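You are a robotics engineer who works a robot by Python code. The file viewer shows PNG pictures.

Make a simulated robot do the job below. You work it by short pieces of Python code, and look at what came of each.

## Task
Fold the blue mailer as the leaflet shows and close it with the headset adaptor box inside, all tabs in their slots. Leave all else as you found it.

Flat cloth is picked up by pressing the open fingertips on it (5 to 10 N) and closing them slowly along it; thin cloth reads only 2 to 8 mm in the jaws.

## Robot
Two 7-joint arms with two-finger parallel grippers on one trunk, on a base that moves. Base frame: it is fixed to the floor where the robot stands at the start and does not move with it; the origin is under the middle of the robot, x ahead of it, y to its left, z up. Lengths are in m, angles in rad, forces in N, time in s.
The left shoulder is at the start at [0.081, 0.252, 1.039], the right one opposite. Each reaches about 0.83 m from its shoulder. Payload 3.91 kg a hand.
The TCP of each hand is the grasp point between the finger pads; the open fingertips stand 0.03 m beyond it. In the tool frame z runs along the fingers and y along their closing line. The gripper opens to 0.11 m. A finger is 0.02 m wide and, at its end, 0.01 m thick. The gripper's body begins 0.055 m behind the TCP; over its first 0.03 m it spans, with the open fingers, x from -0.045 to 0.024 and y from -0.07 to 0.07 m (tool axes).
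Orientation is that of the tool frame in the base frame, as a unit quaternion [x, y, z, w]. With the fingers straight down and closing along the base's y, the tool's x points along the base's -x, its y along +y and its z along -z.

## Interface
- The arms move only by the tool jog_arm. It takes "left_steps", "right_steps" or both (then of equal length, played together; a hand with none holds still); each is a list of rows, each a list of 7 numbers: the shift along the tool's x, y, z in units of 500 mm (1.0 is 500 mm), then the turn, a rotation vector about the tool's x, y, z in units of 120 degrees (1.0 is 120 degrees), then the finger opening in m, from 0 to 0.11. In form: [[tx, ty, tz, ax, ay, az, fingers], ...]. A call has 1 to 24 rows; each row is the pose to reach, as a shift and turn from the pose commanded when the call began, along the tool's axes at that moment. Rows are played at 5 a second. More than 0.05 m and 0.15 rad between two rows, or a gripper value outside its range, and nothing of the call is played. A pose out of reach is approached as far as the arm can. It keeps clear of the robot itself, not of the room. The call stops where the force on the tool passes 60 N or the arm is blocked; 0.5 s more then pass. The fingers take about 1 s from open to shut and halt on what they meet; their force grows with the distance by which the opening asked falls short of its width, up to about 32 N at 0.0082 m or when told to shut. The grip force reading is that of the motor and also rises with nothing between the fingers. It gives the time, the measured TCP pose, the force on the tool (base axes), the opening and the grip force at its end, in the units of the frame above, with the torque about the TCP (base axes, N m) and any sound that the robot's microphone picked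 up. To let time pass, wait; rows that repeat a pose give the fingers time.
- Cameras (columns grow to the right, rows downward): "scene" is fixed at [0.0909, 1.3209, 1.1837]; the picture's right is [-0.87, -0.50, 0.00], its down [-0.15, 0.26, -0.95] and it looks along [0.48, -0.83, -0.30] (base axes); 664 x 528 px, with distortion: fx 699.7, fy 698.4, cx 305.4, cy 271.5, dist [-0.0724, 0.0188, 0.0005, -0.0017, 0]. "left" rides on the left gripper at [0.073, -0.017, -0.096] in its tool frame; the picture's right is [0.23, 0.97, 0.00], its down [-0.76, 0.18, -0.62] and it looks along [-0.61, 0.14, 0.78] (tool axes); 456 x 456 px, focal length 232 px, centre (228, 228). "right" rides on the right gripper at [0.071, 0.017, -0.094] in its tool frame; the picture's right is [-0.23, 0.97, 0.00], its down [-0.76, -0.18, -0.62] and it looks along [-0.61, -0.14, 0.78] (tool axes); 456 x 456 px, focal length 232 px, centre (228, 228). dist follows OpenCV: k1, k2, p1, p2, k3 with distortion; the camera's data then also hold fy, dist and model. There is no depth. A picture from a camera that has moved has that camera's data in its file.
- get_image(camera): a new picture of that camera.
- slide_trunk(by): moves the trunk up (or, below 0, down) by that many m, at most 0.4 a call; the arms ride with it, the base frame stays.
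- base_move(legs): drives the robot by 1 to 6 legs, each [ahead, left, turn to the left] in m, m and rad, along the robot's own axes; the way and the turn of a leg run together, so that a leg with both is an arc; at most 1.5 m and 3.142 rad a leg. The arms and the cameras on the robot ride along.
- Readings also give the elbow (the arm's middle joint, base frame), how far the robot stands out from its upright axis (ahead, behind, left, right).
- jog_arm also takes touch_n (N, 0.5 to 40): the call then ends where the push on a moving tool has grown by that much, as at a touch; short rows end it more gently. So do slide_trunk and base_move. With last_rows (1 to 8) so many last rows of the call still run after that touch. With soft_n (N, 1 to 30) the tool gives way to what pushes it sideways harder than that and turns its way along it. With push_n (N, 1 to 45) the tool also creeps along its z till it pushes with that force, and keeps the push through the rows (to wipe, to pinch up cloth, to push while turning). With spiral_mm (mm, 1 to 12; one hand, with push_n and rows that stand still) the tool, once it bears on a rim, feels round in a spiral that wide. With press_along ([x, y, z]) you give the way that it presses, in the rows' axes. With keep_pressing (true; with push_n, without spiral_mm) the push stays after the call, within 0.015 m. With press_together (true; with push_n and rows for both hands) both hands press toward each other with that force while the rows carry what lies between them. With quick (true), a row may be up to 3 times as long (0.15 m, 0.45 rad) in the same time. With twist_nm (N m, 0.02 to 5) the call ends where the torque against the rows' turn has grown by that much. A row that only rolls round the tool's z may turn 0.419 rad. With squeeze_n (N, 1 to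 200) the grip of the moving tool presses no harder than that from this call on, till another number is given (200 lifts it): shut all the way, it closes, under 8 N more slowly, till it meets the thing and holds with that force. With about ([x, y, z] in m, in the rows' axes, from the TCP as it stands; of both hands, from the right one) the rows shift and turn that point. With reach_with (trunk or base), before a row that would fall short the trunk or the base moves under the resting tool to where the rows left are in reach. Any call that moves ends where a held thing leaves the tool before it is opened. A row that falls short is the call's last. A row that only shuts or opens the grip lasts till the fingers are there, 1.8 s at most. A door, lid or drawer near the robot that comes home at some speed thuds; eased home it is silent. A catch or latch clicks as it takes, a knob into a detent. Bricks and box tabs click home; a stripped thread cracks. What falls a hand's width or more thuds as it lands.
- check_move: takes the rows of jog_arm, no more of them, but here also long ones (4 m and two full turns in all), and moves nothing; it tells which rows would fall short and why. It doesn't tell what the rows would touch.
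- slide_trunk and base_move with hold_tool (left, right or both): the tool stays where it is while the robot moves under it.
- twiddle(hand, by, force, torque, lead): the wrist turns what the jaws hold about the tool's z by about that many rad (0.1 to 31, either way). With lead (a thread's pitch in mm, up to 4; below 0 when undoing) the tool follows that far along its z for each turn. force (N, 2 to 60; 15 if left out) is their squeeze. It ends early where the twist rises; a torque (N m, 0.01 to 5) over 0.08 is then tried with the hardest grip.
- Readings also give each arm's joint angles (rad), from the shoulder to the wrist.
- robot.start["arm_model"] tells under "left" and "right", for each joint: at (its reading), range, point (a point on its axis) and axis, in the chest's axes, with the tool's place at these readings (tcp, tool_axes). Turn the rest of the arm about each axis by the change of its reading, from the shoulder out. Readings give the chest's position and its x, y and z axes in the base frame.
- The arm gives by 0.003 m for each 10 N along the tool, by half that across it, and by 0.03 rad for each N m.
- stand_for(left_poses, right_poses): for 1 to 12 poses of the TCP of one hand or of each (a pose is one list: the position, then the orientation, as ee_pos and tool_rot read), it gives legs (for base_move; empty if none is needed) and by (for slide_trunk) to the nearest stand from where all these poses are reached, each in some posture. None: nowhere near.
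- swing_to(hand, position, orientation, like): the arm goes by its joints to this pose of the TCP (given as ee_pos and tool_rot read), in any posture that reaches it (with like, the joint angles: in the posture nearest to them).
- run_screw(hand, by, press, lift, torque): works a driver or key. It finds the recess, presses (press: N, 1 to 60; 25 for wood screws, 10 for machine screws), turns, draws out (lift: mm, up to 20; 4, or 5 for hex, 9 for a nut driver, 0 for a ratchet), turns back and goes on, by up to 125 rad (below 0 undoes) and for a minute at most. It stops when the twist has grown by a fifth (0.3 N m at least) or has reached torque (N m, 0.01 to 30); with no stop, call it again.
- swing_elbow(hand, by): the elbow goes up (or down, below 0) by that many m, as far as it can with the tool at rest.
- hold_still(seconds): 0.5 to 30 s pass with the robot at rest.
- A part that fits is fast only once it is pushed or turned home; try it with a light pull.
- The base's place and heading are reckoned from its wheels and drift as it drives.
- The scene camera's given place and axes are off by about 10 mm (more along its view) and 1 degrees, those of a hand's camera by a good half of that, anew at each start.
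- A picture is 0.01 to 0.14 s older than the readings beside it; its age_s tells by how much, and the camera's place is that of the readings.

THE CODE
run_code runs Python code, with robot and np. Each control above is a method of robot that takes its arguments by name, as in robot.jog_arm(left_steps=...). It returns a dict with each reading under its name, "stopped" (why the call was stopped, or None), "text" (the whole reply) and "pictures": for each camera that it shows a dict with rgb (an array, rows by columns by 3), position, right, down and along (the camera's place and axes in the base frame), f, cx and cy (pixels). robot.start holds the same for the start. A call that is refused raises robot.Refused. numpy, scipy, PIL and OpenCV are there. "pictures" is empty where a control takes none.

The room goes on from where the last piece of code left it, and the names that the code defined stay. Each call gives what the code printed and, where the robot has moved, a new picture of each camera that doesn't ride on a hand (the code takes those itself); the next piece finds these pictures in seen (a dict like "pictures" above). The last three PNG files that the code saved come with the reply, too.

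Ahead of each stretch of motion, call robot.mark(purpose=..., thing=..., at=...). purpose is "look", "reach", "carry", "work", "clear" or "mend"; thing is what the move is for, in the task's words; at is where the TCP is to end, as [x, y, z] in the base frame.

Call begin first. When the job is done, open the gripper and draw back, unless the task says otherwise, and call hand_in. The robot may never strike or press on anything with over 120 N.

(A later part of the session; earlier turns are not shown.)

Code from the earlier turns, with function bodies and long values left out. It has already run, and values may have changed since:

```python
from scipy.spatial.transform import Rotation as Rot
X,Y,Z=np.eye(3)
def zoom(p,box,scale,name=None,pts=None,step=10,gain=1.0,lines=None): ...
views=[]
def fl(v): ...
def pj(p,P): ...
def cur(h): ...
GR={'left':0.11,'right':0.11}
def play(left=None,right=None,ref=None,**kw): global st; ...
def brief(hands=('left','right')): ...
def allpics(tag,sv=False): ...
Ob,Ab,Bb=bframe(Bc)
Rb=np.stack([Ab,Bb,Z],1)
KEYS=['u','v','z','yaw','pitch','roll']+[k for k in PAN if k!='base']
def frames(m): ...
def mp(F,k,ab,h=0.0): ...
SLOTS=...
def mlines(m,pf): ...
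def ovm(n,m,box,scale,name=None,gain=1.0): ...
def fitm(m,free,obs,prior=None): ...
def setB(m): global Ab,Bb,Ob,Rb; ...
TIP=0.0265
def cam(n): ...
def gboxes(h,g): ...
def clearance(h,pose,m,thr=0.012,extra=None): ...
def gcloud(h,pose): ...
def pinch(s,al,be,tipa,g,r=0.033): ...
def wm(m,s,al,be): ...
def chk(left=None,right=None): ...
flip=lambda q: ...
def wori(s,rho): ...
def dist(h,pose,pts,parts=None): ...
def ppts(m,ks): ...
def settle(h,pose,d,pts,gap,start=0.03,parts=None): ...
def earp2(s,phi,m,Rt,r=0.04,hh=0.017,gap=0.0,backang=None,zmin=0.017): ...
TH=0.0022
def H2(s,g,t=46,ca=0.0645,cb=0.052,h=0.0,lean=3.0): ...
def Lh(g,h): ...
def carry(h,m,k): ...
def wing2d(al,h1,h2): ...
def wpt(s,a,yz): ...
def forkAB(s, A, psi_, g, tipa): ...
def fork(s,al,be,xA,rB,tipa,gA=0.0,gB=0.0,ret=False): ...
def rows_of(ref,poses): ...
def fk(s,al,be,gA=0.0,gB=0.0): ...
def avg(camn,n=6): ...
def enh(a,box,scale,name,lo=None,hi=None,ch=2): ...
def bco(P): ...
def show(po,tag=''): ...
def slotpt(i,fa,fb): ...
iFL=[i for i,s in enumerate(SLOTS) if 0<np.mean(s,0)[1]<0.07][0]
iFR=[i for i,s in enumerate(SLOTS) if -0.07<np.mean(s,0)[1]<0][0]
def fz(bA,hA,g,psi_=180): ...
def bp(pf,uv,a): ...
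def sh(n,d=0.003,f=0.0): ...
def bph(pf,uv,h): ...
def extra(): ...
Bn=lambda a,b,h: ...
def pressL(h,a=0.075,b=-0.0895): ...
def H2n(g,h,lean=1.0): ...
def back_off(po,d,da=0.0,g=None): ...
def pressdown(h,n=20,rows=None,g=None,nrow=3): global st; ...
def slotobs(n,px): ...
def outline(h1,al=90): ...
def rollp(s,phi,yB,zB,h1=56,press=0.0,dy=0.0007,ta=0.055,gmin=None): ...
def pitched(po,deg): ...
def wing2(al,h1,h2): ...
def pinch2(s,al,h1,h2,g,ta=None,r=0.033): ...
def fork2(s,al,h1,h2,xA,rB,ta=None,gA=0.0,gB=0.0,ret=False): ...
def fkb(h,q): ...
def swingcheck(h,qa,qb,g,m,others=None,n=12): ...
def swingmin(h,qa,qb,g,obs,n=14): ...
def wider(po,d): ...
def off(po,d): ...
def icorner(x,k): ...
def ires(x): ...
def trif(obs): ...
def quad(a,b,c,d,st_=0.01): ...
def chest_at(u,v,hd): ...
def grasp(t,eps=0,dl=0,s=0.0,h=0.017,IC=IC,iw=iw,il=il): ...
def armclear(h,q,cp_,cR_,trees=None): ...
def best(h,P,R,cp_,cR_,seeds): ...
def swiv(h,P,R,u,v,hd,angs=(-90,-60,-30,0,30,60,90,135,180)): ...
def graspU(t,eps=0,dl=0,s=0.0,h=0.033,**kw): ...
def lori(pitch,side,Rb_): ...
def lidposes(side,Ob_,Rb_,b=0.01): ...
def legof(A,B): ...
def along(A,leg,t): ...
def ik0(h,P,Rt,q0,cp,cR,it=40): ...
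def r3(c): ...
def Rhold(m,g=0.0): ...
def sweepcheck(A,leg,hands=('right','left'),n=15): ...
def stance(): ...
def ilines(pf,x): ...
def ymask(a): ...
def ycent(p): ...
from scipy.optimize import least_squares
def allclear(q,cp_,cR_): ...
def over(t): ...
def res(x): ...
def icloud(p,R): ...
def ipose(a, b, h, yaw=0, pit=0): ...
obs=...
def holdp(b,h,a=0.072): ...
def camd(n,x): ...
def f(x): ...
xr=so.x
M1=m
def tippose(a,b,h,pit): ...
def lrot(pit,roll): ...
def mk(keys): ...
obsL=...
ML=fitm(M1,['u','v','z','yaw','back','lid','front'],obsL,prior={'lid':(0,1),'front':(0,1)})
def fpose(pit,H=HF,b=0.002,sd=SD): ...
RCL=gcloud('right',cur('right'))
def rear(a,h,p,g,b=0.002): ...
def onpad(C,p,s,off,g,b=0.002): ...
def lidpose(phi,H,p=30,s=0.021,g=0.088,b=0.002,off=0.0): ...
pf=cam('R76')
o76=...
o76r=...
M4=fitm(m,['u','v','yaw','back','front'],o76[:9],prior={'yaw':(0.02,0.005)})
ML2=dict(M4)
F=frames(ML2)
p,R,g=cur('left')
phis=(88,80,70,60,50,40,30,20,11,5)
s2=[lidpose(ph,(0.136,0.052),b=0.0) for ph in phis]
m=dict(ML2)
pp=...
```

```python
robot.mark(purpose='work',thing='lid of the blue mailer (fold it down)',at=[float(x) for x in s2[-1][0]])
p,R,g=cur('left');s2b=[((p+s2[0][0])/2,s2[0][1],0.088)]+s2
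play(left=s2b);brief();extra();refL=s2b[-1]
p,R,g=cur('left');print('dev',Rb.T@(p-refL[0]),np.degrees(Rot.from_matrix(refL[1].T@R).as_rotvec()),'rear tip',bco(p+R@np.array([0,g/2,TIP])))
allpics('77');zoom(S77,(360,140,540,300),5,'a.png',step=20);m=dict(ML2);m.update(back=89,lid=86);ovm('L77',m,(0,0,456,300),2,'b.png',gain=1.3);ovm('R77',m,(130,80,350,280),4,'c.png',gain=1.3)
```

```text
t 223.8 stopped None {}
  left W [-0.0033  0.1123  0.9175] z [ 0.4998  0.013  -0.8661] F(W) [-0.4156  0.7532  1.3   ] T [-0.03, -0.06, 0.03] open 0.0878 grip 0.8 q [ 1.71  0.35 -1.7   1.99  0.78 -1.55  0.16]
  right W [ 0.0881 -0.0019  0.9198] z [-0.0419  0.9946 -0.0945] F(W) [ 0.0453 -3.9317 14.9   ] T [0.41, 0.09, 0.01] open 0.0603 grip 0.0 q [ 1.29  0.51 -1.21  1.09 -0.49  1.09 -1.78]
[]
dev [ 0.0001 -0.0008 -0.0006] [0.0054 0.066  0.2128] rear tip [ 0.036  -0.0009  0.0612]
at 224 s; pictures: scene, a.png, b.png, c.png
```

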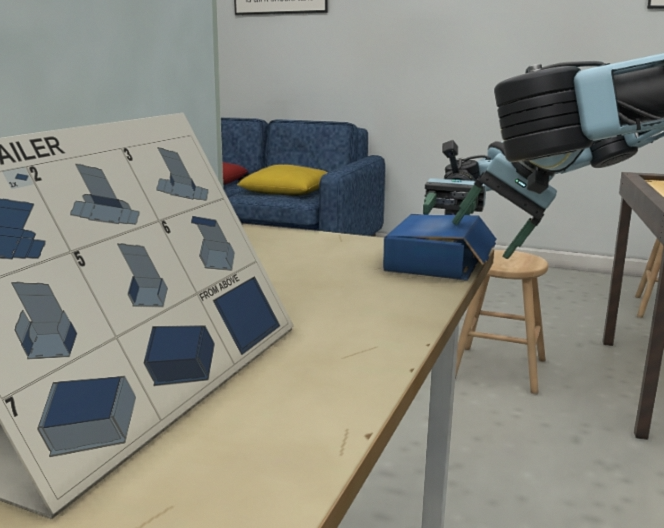

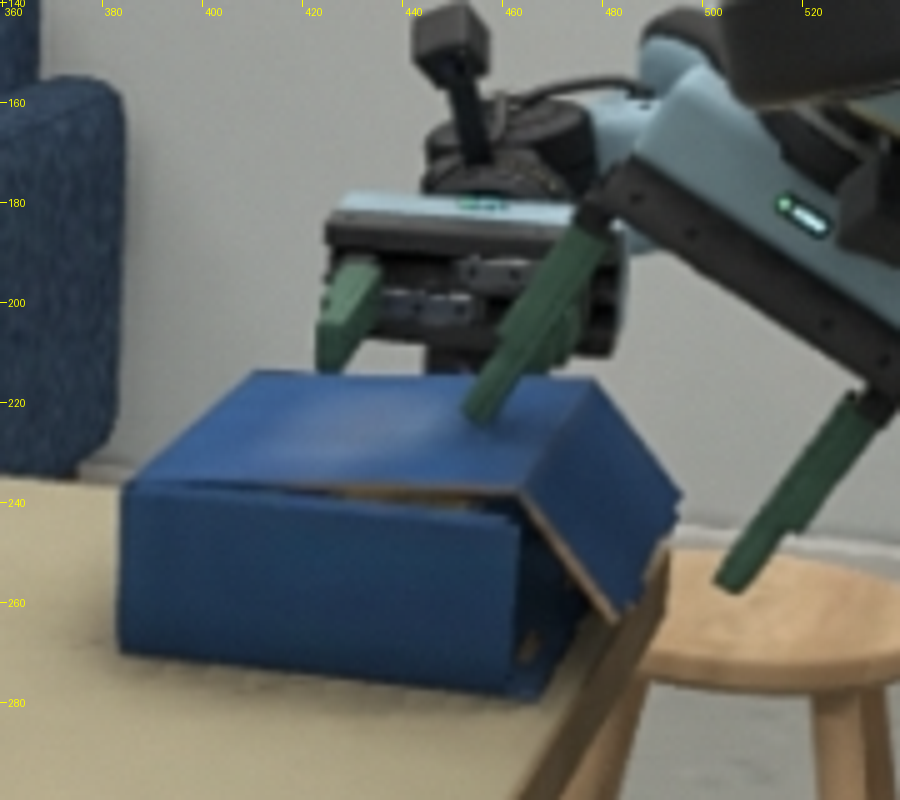

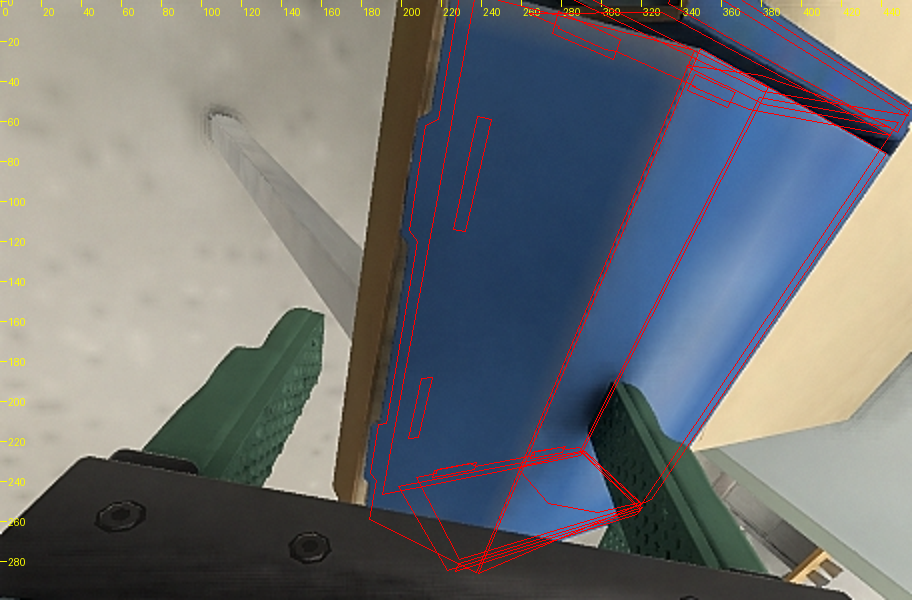

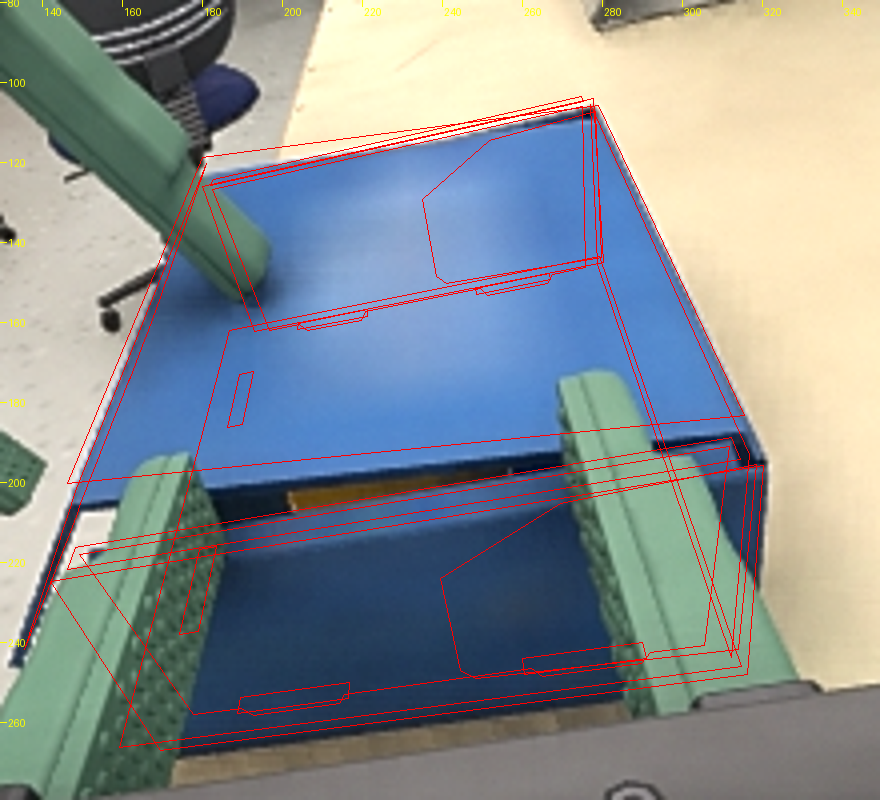

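```python
pf=cam('L77');pf['rgb']=avg('left',4)
zoom(pf,(160,0,280,260),4,'a.png',step=10,gain=1.6)
zoom(pf,(260,0,456,130),5,'b.png',step=10,gain=1.4)
zoom(pf,(240,150,370,290),6,'c.png',step=10,gain=1.4)
```

```text
at 224 s; pictures: a.png, b.png, c.png
```

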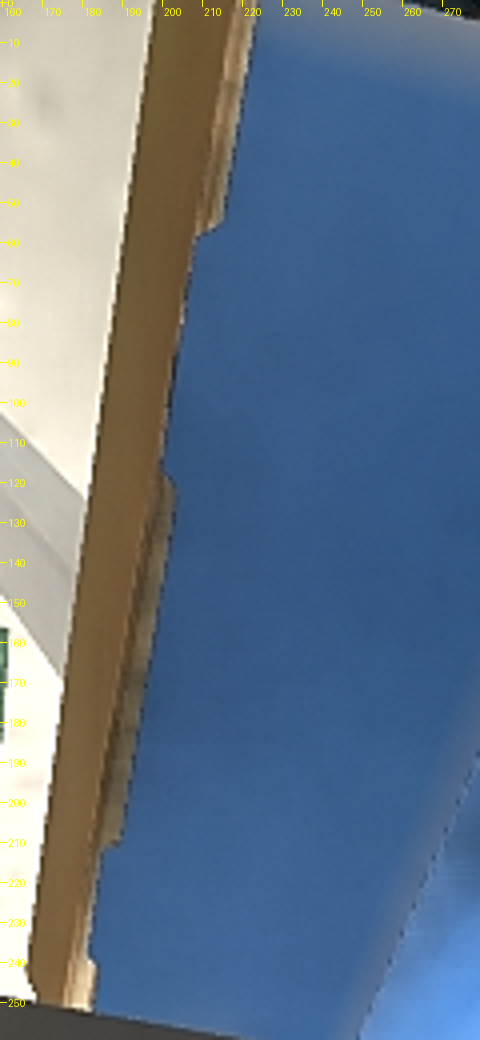

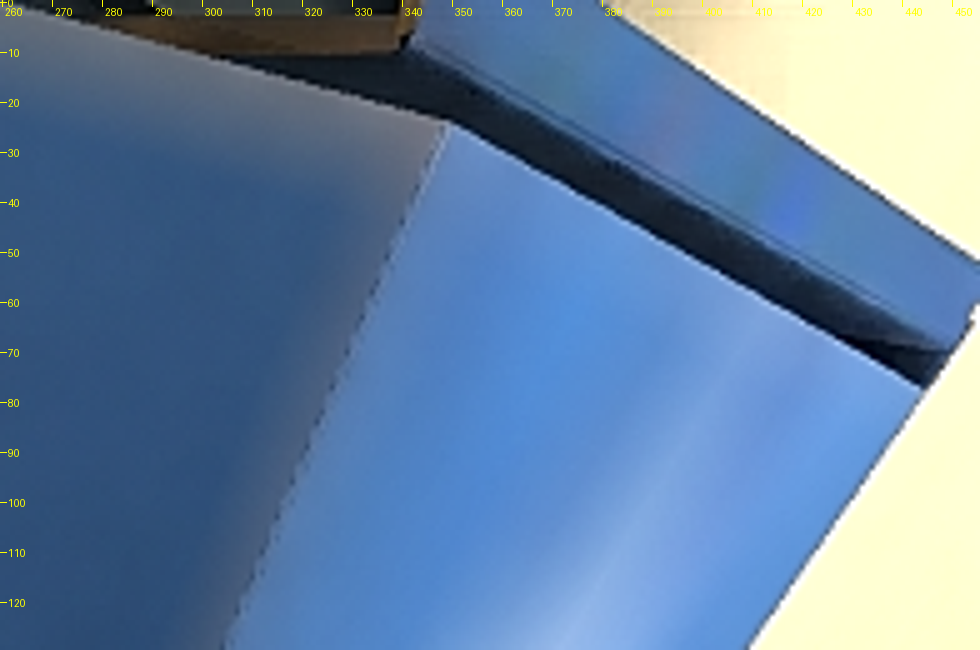

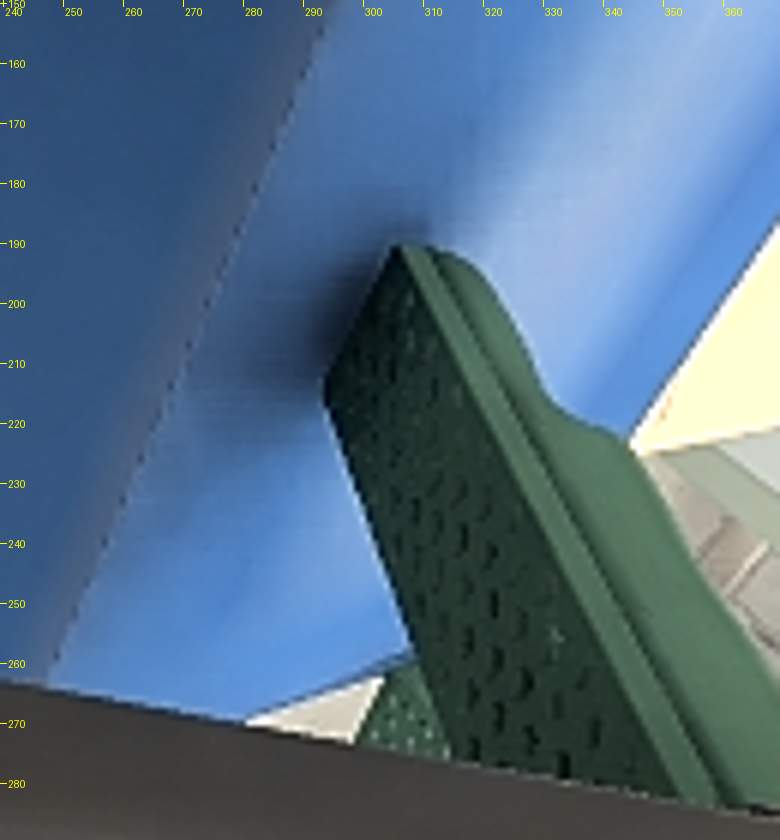

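```python
o77=[('L77','lid',(0.3098,0.0822),(349.3,24.0),-TH),('L77','lid',(0.188,0.0822),(444.3,77.3),-TH),
('L77','front',(0.3593,0.059),(215.0,56.0),-TH),('L77','front',(0.3623,0.057),(208.3,58.0),-TH),('L77','front',(0.3623,0.033),(199.3,117.0),-TH),('L77','front',(0.3593,0.031),(203.5,120.5),-TH),
('L77','front',(0.3593,-0.031),(189.8,210.3),-TH),('L77','front',(0.3623,-0.033),(185.0,211.5),-TH),('L77','front',(0.3593,-0.059),(184.0,240.3),-TH),('L77','spineL',(0.013,0.1525),(342.3,6.5),-TH)]
m=dict(ML2);m.update(back=89,lid=86)
M6=fitm(m,['u','v','z','yaw','back','lid','front'],o77,prior={'u':(0.012,0.001),'v':(0.1135,0.001),'z':(0.8548,0.001),'yaw':(0.0237,0.005),'back':(88.5,1.5)})
F=frames(M6)
for n,k,ab in(('lid hinge','lid',(0.188,0)),('flap hinge','front',(0.3095,0)),('tab end','front',(0.3623,0))): print(n,bco(mp(F,k,ab,-TH/2)))
print('lid top at rear tip',bco(mp(F,'lid',(0.288,0),-TH)))
p,R,g=cur('left');pf=cam('L77');print(pj(pf,np.array([p+R@np.array([sx*0.0094,sy*g/2,0.0266]) for sx,sy in[(1,1),(-1,1),(1,-1)]])),'seen (305,190.3),(293.3,213),(161.5,157)')
```

```text
{'u': 0.0153, 'v': 0.114, 'z': 0.8555, 'yaw': 0.0171, 'back': 91.0, 'lid': 85.8, 'front': 48.3} res [-2.6 -0.7  0.3  0.8  0.1  1.1  0.1  2.3  0.8 -3.1  1.2 -1.  -0.6  1.5 -0.1  1.1  0.3  0.6 -0.7 -2.6  3.3  0.5  0.7 -1.3  1.6]
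lid hinge [ 0.1374 -0.0005  0.0521]
flap hinge [0.0161 0.0003 0.0591]
tab end [-0.0212  0.0005  0.0218]
lid top at rear tip [0.0377 0.0001 0.059 ]
[[302.619  186.2918]
 [290.6824 210.533 ]
 [160.8396 153.0528]] seen (305,190.3),(293.3,213),(161.5,157)
at 224 s; pictures: none, as the robot has not moved
```

```python
oA=[(n,k,ab,uv,0) for n,k,ab,uv in obs[:3]]+obsL
def tcp_of(n):
    w=[w for w in views if w['name']==n][-1];return w
print([k for k in tcp_of('L72').keys()])
p77,R77_,g77=cur('left')
tipsL=[(0.0878,(1,1),(305,190.3)),(0.0878,(-1,1),(293.3,213)),(0.0878,(1,-1),(161.5,157)),(0.035,(1,1),(265.3,180.7)),(0.035,(-1,1),(255.3,205.5)),(0.035,(1,-1),(206.5,166.5))]
def mods(x):
    A=dict(ML);A.update(u=x[7],v=x[8],yaw=x[9],z=0.8553+x[10],back=x[13],lid=0,front=0)
    B=dict(A);B.update(u=x[14],v=x[15],yaw=x[16],back=x[17],front=x[18])
    C=dict(B);C.update(back=x[19],lid=x[20],front=x[21]);return A,B,C
def f(x):
    r=[];A,B,C=mods(x)
    for m,oo in((A,oA),(B,o76[:9]),(C,o77)):
        F=frames(m)
        for n,k,ab,uv,h in oo: r+=list(pj(camd(n,x),mp(F,k,ab,h))[0]-uv)
    c=camd('L77',x)
    for g,(sx,sy),uv in tipsL: r+=list(pj(c,p77+R77_@np.array([sx*x[12],sy*g/2,x[11]]))[0]-uv)
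    F=frames(C);tipc=p77+R77_@np.array([0,g77/2,x[11]]);dn=(tipc-mp(F,'lid',(0.288,0),-TH))@F['lid'][0][:,2]
    return np.r_[r,dn/0.0005,x[:3]/0.004*0.5,x[3:6]/0.01*0.5,x[6]/0.01*0.5,x[10]/0.001*0.5,(x[11]-0.0265)/0.002*0.5,(x[12]-0.01)/0.001*0.5]
x0=np.r_[np.zeros(7),ML['u'],ML['v'],ML['yaw'],0,0.0265,0.01,87,0.012,0.1135,0.023,86,56,89,86,52]
so=least_squares(f,x0,x_scale=np.r_[[0.01]*13,5,0.01,0.01,0.01,[5]*5],loss='soft_l1',f_scale=1.0);xl=so.x;print(xl.round(4));print(so.fun.round(1))
A_,B_,M7=mods(xl);F=frames(M7);setB(M7)
for n,k,ab in(('lid hinge','lid',(0.188,0)),('flap hinge','front',(0.3095,0)),('tab end','front',(0.3623,0))): print(n,bco(mp(F,k,ab,-TH/2)))
print('rear tip',bco(p77+R77_@np.array([0,g77/2,TIP])))
```

```text
['name', 'p', 's', 'cam', 'stance']
[-0.002  -0.0022  0.0015  0.0022  0.0065 -0.0042  0.0068  0.0115  0.113   0.0366 -0.0017  0.0274  0.0089 87.9562  0.014   0.1142  0.024  87.8637 55.2294
 94.7416 80.3731 57.4065]
[-0.6  0.1 -0.2 -0.2 -0.3  0.  -0.3  0.3  0.4  1.1 -0.1  0.1  0.2 -0.2  0.  -0.2  0.3 -0.3  0.   0.6 -0.1  0.1 -0.   0.8 -0.2  0.5 -0.   0.1 -0.5  0.1  0.5
 -0.1 -0.6  1.  -0.3  0.4  0.3 -0.3 -0.  -0.1  0.   0.5 -0.3 -0.2  0.9 -0.2 -0.6 -0.4  0.3  2.3  0.6 -0.8  0.9 -0.4  0.2 -0.6  0.2 -0.6 -0.8 -0.3  0.  -1.
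  0.7 -0.2  0.6  1.1 -2.4  0.5 -0.7 -2.5 -0.6 -0.   0.1  1.5  0.4  2.7  1.  -2.9  1.  -0.6 -0.9  1.9 -0.2  1.3 -0.1  1.1 -0.5 -2.9 -0.1 -0.1 -0.2  0.1  0.6
 -1.  -0.8 -0.2  0.  -0.8  1.1  0.4 -2.  -0.2 -0.3  0.2  0.1  0.3 -0.2  0.3 -0.8  0.2 -0.6]
lid hinge [0.1306 0.     0.05  ]
flap hinge [0.0096 0.     0.0604]
tab end [-0.0226 -0.      0.0185]
rear tip [ 0.0339 -0.0016  0.0612]
at 224 s; pictures: none, as the robot has not moved
```

```python
p,R,g=cur('left');rt=bco(p+R@np.array([0,g/2,TIP]));print(rt)
rowsV=[(30,0.073,0.061),(31,0.059,0.0605),(37,0.052,0.060),(43,0.0485,0.0595),(49,0.045,0.059),(53,0.0418,0.0585)]
s3=[rear(rt[0],h,pp_,g_,b=rt[1]) for pp_,g_,h in rowsV]
for ps in s3: print(bco(ps[0]+ps[1]@np.array([0,-ps[2]/2,TIP])).round(4))
print(chk(left=s3)[:200])
robot.mark(purpose='work',thing='front flap of the blue mailer (swing it in over the slots)',at=[float(x) for x in s3[-1][0]])
play(left=s3,ref={'left':refL});brief();extra();refL=s3[-1]
def vt():
    p,R,g=cur('left');print('dev',(Rb.T@(p-refL[0])).round(4),np.degrees(Rot.from_matrix(refL[1].T@R).as_rotvec()).round(2),'rear',bco(p+R@np.array([0,g/2,TIP])).round(4),'front',bco(p+R@np.array([0,-g/2,TIP])).round(4))
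vt()
allpics('78');zoom(S78,(360,140,540,300),5,'a.png',step=20)
pf=camd('L78',xl);pf['rgb']=avg('left',4);m=dict(M7);m.update(back=90,lid=87,front=88)
zoom(pf,(0,0,456,300),2,'b.png',step=20,gain=1.4,lines=mlines(m,pf));zoom(pf,(110,0,290,260),4,'c.png',step=10,gain=1.6)
```

```text
[ 0.0339 -0.0016  0.0612]
[-0.0293 -0.0016  0.0245]
[-0.0166 -0.0016  0.0301]
[-0.0076 -0.0016  0.0287]
[-0.0015 -0.0016  0.0264]
[ 0.0044 -0.0016  0.025 ]
[ 0.0088 -0.0016  0.0251]
every row is in reach
t 225.4 stopped None {}
  left W [0.0124 0.1118 0.914 ] z [ 0.7962  0.0201 -0.6047] F(W) [-2.2035  0.9615  0.2   ] T [0.02, 0.06, 0.0] open 0.0422 grip 1.2 q [ 1.68  0.31 -1.87  2.02  0.31 -1.64  0.33]
  right W [ 0.088  -0.002   0.9197] z [-0.0469  0.9945 -0.0937] F(W) [-0.1717 -3.2016 14.2   ] T [0.37, 0.11, 0.01] open 0.0603 grip 0.0 q [ 1.29  0.51 -1.21  1.08 -0.49  1.1  -1.79]
[]
dev [-0.0018 -0.0008  0.0009] [0.21 0.05 0.44] rear [ 0.0323 -0.0025  0.0595] front [ 0.0068 -0.0021  0.0259]
at 225 s; pictures: scene, a.png, b.png, c.png
```

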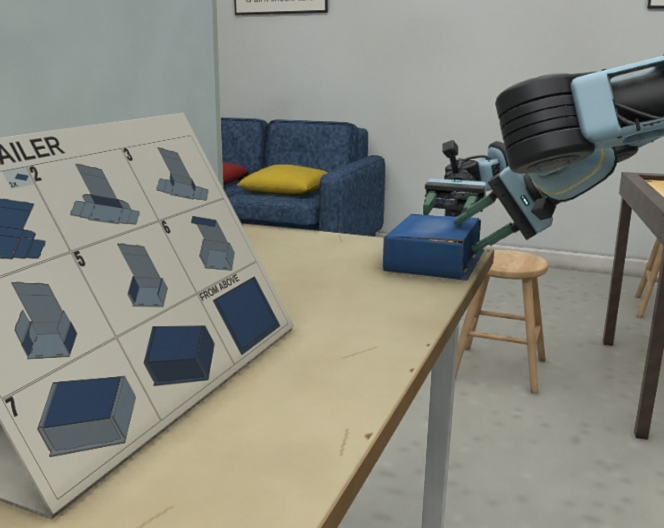

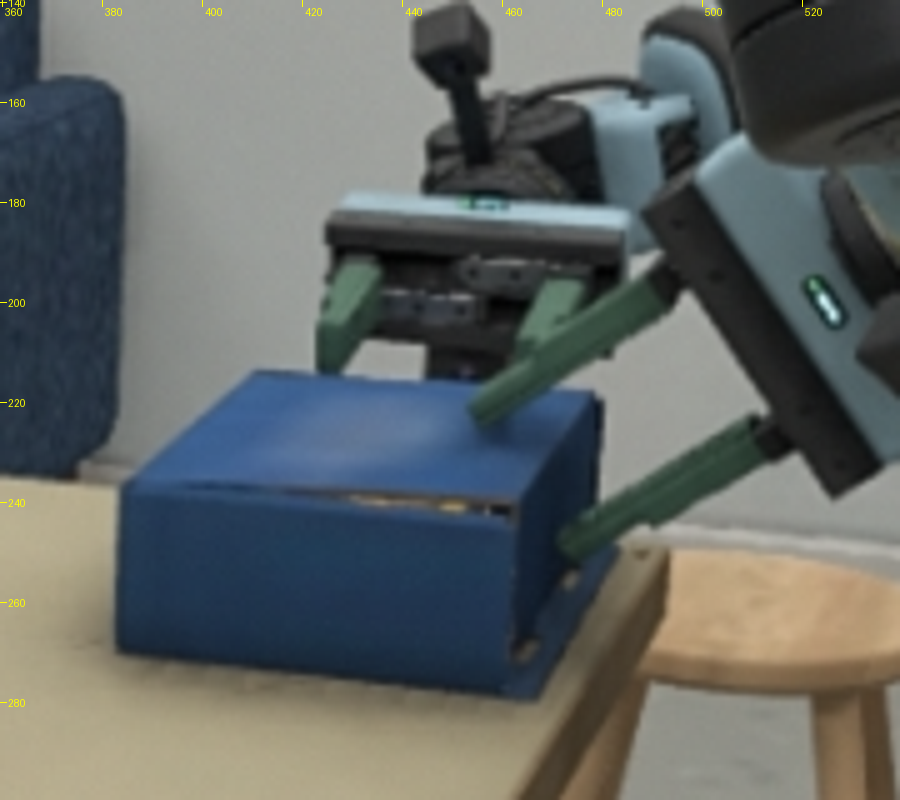

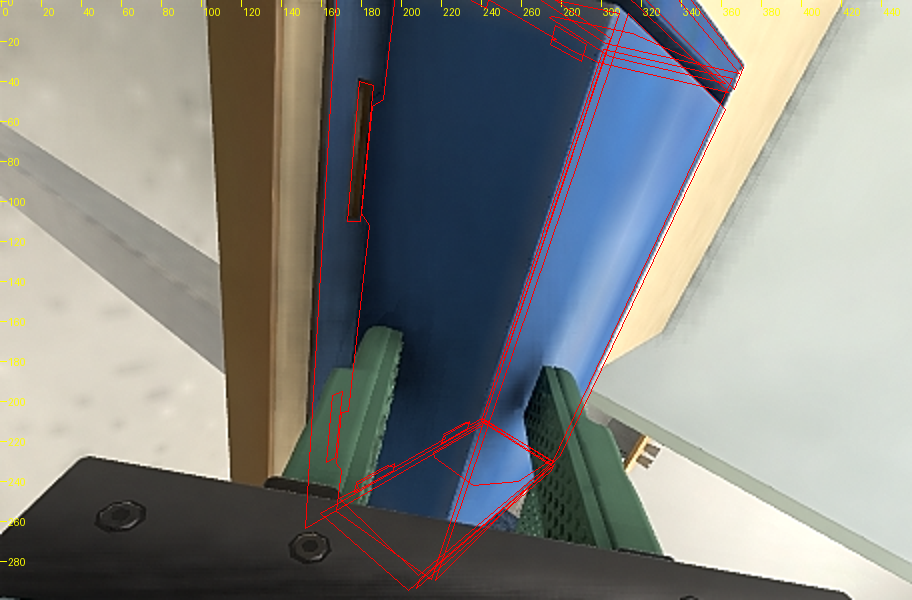

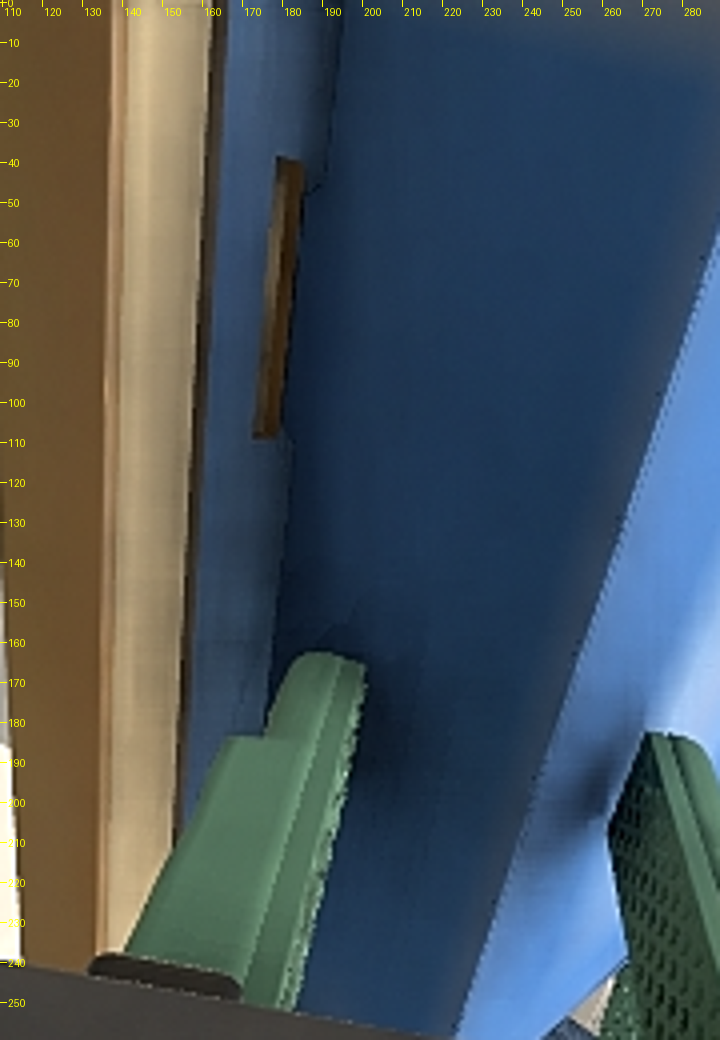

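```python
pf=camd('L78',xl);pf['rgb']=avg('left',10)
zoom(pf,(150,25,215,125),10,'a.png',step=10,gain=2.4)
zoom(pf,(270,0,385,80),8,'b.png',step=10,gain=1.4)
pr=camd('R78',xr);pr['rgb']=avg('right',6);zoom(pr,(130,95,335,265),5,'c.png',step=10,gain=1.2)
```

```text
at 225 s; pictures: a.png, b.png, c.png
```

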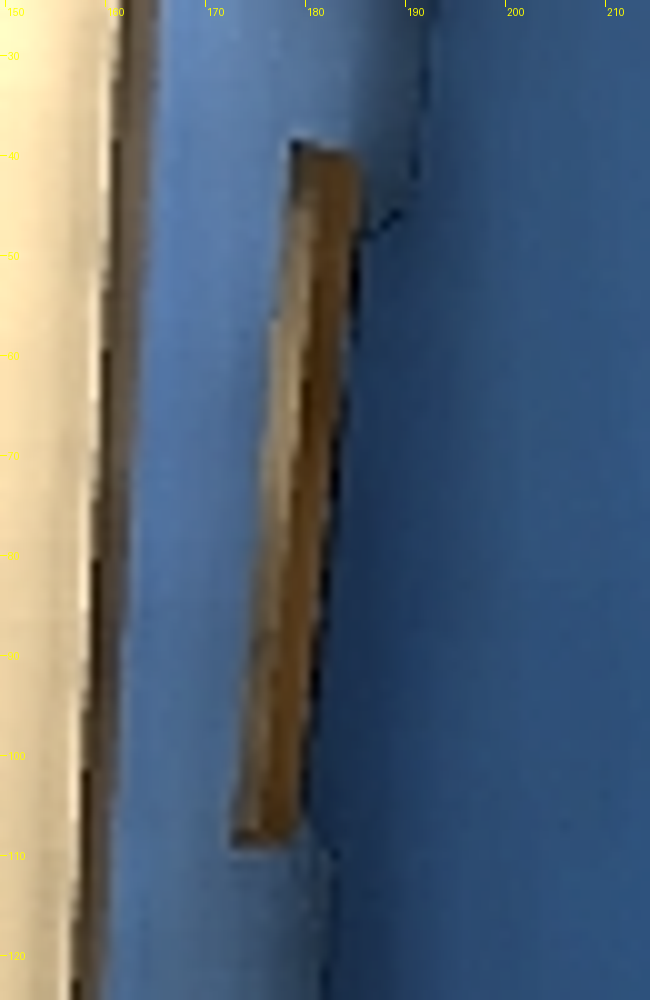

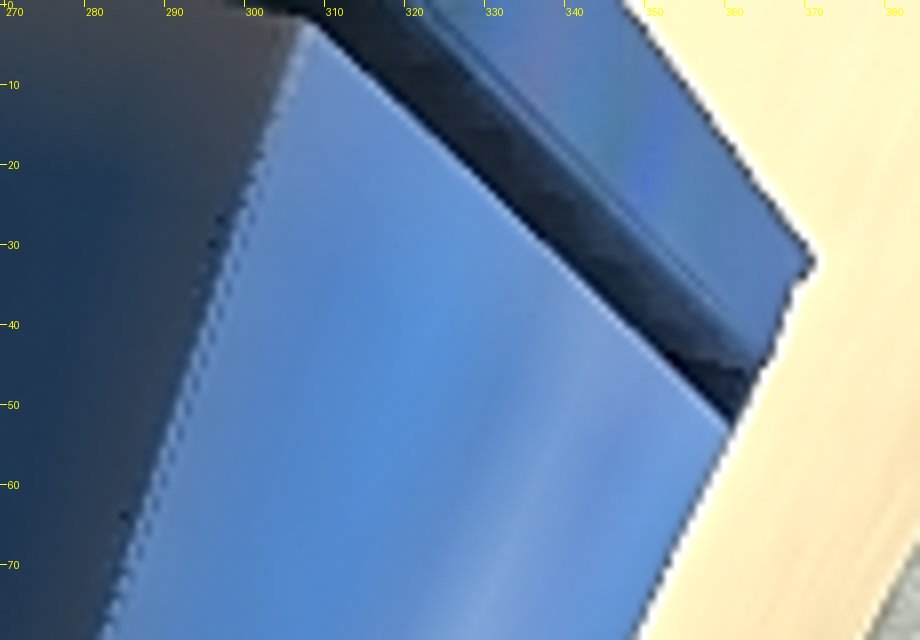

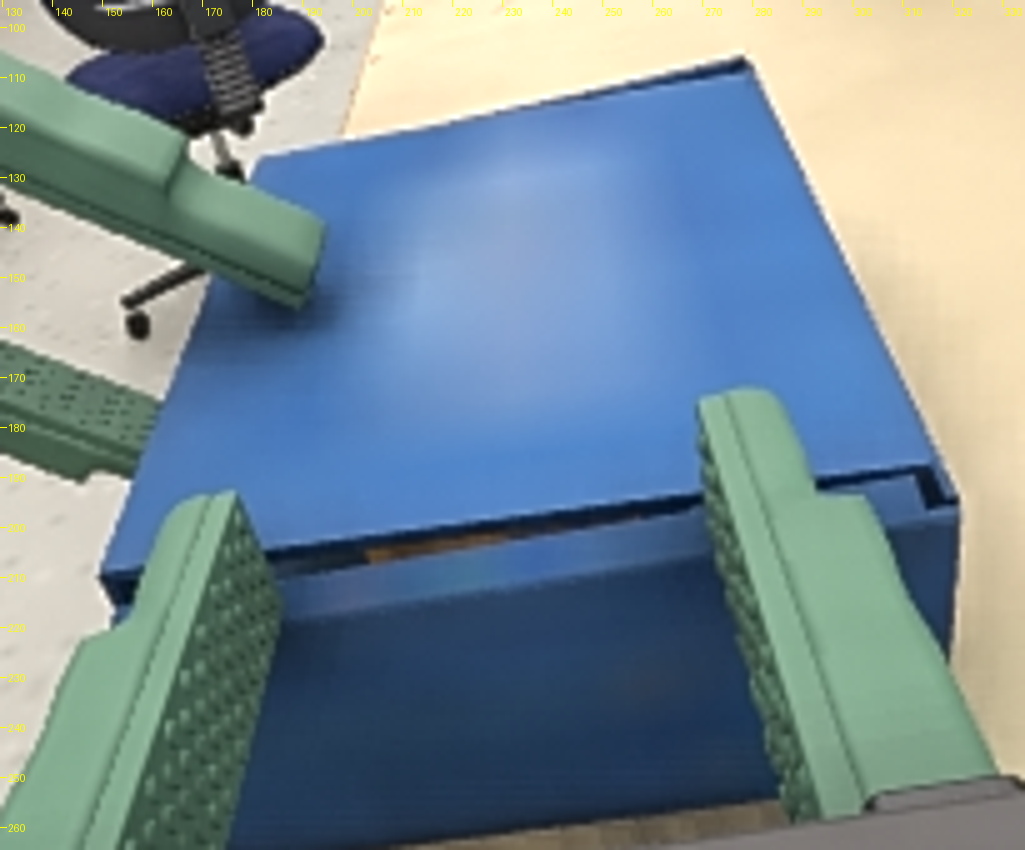

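```python
def fitL(m,free,oo,prior,extra_r=None):
    def mk(x): d=dict(m);d.update(zip(free,x));return d
    def f(x):
        d=mk(x);F=frames(d);r=[]
        for n,k,ab,uv,h in oo: r+=list(pj(camd(n,xl if n[0]=='L' else xr),mp(F,k,ab,h))[0]-np.array(uv))
        for k,(mu,sd) in prior.items(): r.append((d[k]-mu)/sd)
        return np.array(r)
    so=least_squares(f,[m[k] for k in free],x_scale=[0.01 if k in KEYS[:6] else 5 for k in free],loss='soft_l1',f_scale=1.0)
    d=mk(so.x);print({k:round(float(d[k]),4 if k in KEYS[:6] else 1) for k in free},'res',np.round(f(so.x),1));return d
o78=[('L78','base',slotpt(iFL,0,1),(178.3,38.3),0),('L78','base',slotpt(iFL,1,1),(185.5,40.0),0),('L78','base',slotpt(iFL,0,0),(172.3,109.3),0),('L78','base',slotpt(iFL,1,0),(179.0,109.5),0),
('L78','front',(0.3593,0.060),(190.7,45.0),-TH),('L78','front',(0.3623,0.058),(185.7,48.0),-TH),('L78','front',(0.3623,0.032),(180.0,106.5),-TH),('L78','front',(0.3593,0.030),(183.0,110.5),-TH),
('L78','lid',(0.3101,0.0822),(307.5,2.0),-TH),('L78','lid',(0.1874,0.0822),(361.0,53.0),-TH),('L78','wallL',(0.136,0.1470),(371.7,32.0),-TH)]
m=dict(M7);m.update(back=90,lid=87,front=88)
M8=fitL(m,['u','v','z','yaw','back','lid','front'],o78,{'z':(M7['z'],0.001),'yaw':(0.024,0.004),'back':(90.5,1.5)})
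def rep(m):
    F=frames(m);R_,o=F['base']
    for n,k,ab,h in(('lid hinge','lid',(0.188,0),-TH/2),('flap hinge','front',(0.3095,0),-TH/2),('tab end mid','front',(0.3623,0),-TH/2),('shoulder','front',(0.3593,0),-TH/2)): print(n,(R_.T@(mp(F,k,ab,h)-o)).round(4))
    p,R,g=cur('left');ft=p+R@np.array([0,-g/2,xl[11]]);rt_=p+R@np.array([0,g/2,xl[11]])
    print('front tip gap',-(ft-mp(F,'front',(0.33,0),-TH))@F['front'][0][:,2],'rear tip gap',-(rt_-mp(F,'lid',(0.29,0),-TH))@F['lid'][0][:,2])
rep(M8);print(SLOTS[iFL])
```

```text
{'u': 0.0136, 'v': 0.1147, 'z': 0.8532, 'yaw': 0.0227, 'back': 90.6, 'lid': 87.2, 'front': 90.1} res [-0.1  0.4  0.1  0.7 -0.  -0.3 -0.2 -0.6  0.  -0.2 -0.   0.4 -0.2 -0.7  0.2  0.9 -0.  -0.3  0.9  0.4 -0.2 -0.5 -0.5 -0.3  0.1]
lid hinge [ 0.1344 -0.      0.0519]
flap hinge [0.013  0.     0.0566]
tab end mid [0.0111 0.     0.0038]
shoulder [0.0112 0.     0.0068]
front tip gap 0.003040293235546247 rear tip gap 0.0041407571769118716
[(0.0083, 0.0291), (0.0132, 0.0291), (0.0132, 0.0608), (0.0083, 0.0608)]
at 225 s; pictures: none, as the robot has not moved
```

```python
Pv,Rv,gv=refL
robot.mark(purpose='work',thing='tabs of the front flap (press them into their slots)',at=[float(x) for x in Pv-Z*0.008])
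s4=[(Pv-Z*d,Rv,gv) for d in (0.0025,0.005,0.0075,0.0095)]
play(left=s4,ref={'left':refL},touch_n=5);brief();extra();refL=s4[-1];vt()
allpics('79');pf=camd('L79',xl);pf['rgb']=avg('left',8)
zoom(pf,(150,20,225,130),9,'a.png',step=10,gain=2.4);zoom(pf,(100,0,400,300),3,'b.png',step=20,gain=1.5)
```

```text
STOPPED stopped in row 4 (left hand): the force on the tool changed by as much as was asked; the commanded pose now lies on the row's line, as far along as the tool got
t 226.9 stopped stopped in row 4 (left hand): the force on the tool changed by as much as was asked; the commanded pose now lies on the row's line, as far along as the tool got {'heard': 'click, click'}
  left W [0.0114 0.1122 0.9071] z [ 0.7962  0.0175 -0.6048] F(W) [-2.1785 -0.5516 -1.6   ] T [-0.07, 0.08, -0.03] open 0.0423 grip 1.0 q [ 1.68  0.31 -1.89  2.01  0.3  -1.63  0.35]
  right W [ 0.0883 -0.0019  0.9196] z [-0.0449  0.9948 -0.0917] F(W) [-0.0492 -3.0146 16.    ] T [0.4, 0.09, -0.04] open 0.0603 grip 0.2 q [ 1.29  0.51 -1.21  1.08 -0.48  1.1  -1.79]
['heard: click, click', "stopped in row 4 (left hand): the force on the tool changed by as much as was asked; the commanded pose now lies on the row's line, as far along as the tool got"]
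dev [-0.0028 -0.0003  0.0035] [ 0.22 -0.09  0.37] rear [ 0.0312 -0.002   0.0526] front [ 0.0057 -0.0018  0.0189]
at 227 s; pictures: scene, a.png, b.png
```

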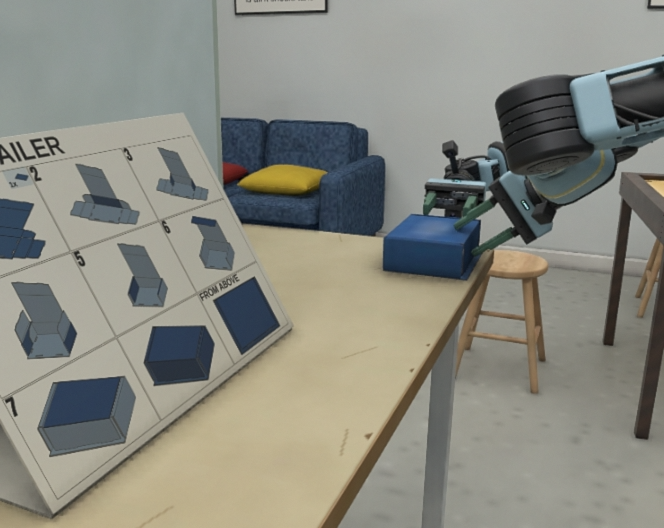

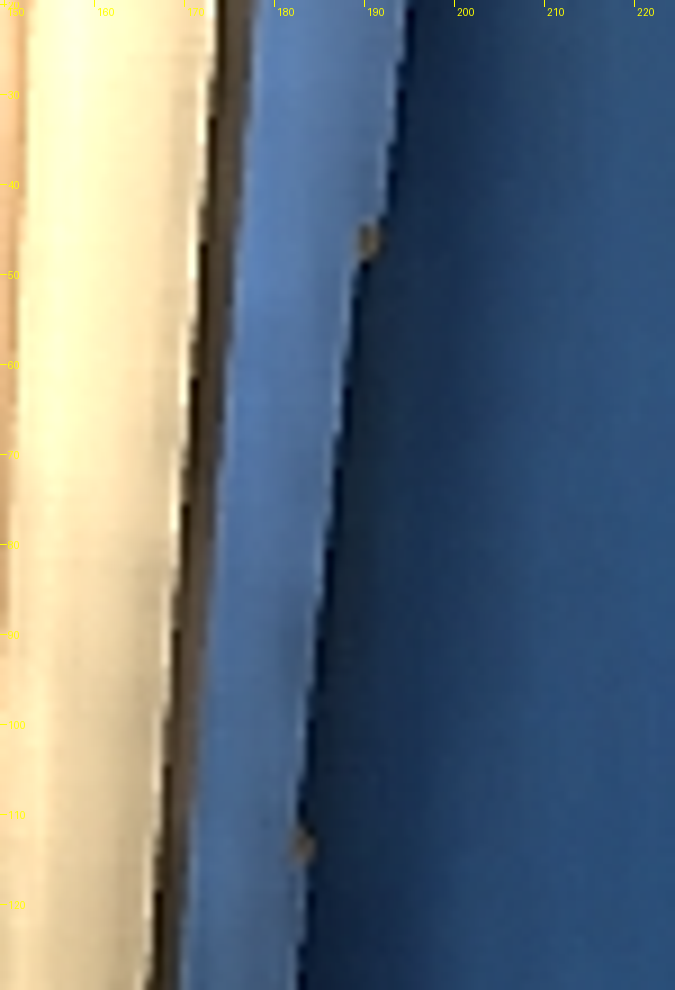

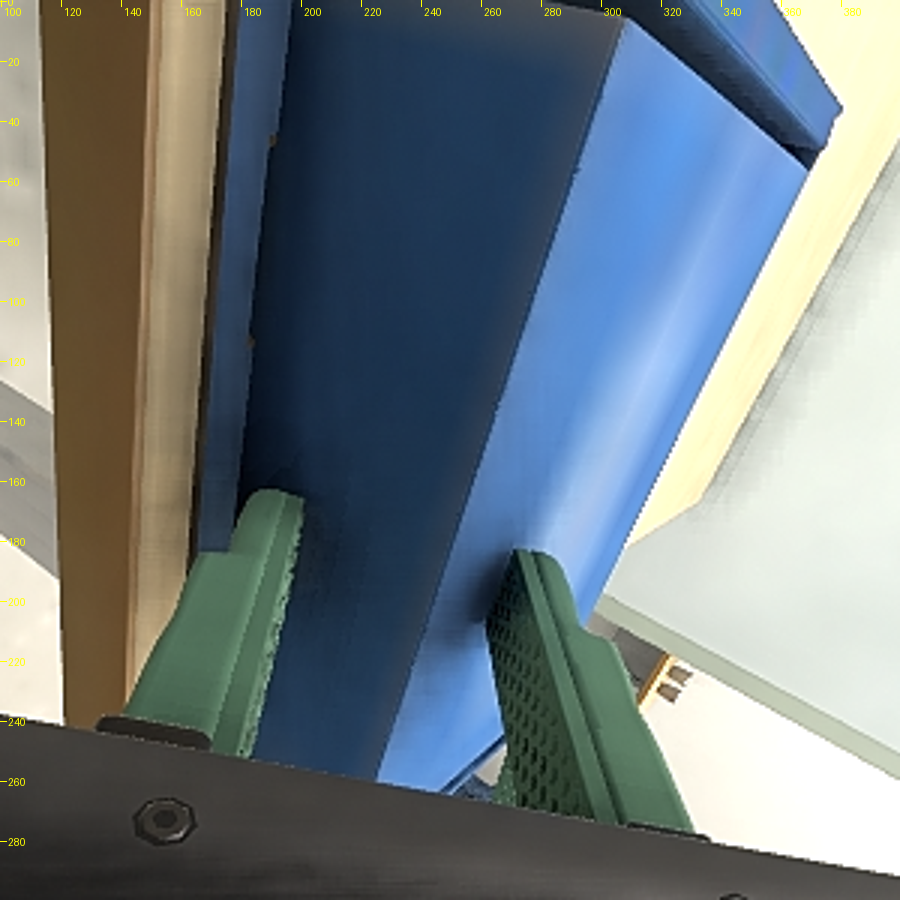

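```python
p,R,g=cur('left');Pq=p-R[:,2]*0.055+Bb*0.004
robot.mark(purpose='clear',thing='blue mailer',at=[float(x) for x in Pq])
GR['left']=0.0418
s=[(p-Ab*0.002+Z*0.0008,R,0.0418),(p-R[:,2]*0.012,R,0.05),(p-R[:,2]*0.032,R,0.064),(p-R[:,2]*0.049+Bb*0.003,R,0.078),(Pq,R,0.085)]
print(chk(left=s)[:200])
play(left=s);brief();extra()
allpics('80');pf=camd('L80',xl);pf['rgb']=avg('left',8)
zoom(pf,(140,0,380,280),3.5,'a.png',step=10,gain=1.8)
S=dict(S80);S['rgb']=avg('scene',6);zoom(S,(370,190,510,295),7,'b.png',step=10,gain=1.5)
pr=camd('R80',xr);pr['rgb']=avg('right',4);zoom(pr,(130,95,335,265),5,'c.png',step=10,gain=1.2)
```

```text
every row is in reach
t 228.3 stopped None {}
  left W [-0.0328  0.1152  0.9399] z [ 0.798   0.0181 -0.6023] F(W) [-0.0878  0.1109 -0.4   ] T [0.0, 0.03, 0.0] open 0.0851 grip 0.1 q [ 1.7   0.3  -1.85  2.18  0.34 -1.8   0.37]
  right W [ 0.0885 -0.0019  0.9196] z [-0.0449  0.9948 -0.0917] F(W) [-0.1833 -3.301  17.3   ] T [0.42, 0.07, 0.03] open 0.0603 grip 0.1 q [ 1.29  0.51 -1.21  1.08 -0.48  1.1  -1.79]
[]
at 228 s; pictures: scene, a.png, b.png, c.png
```

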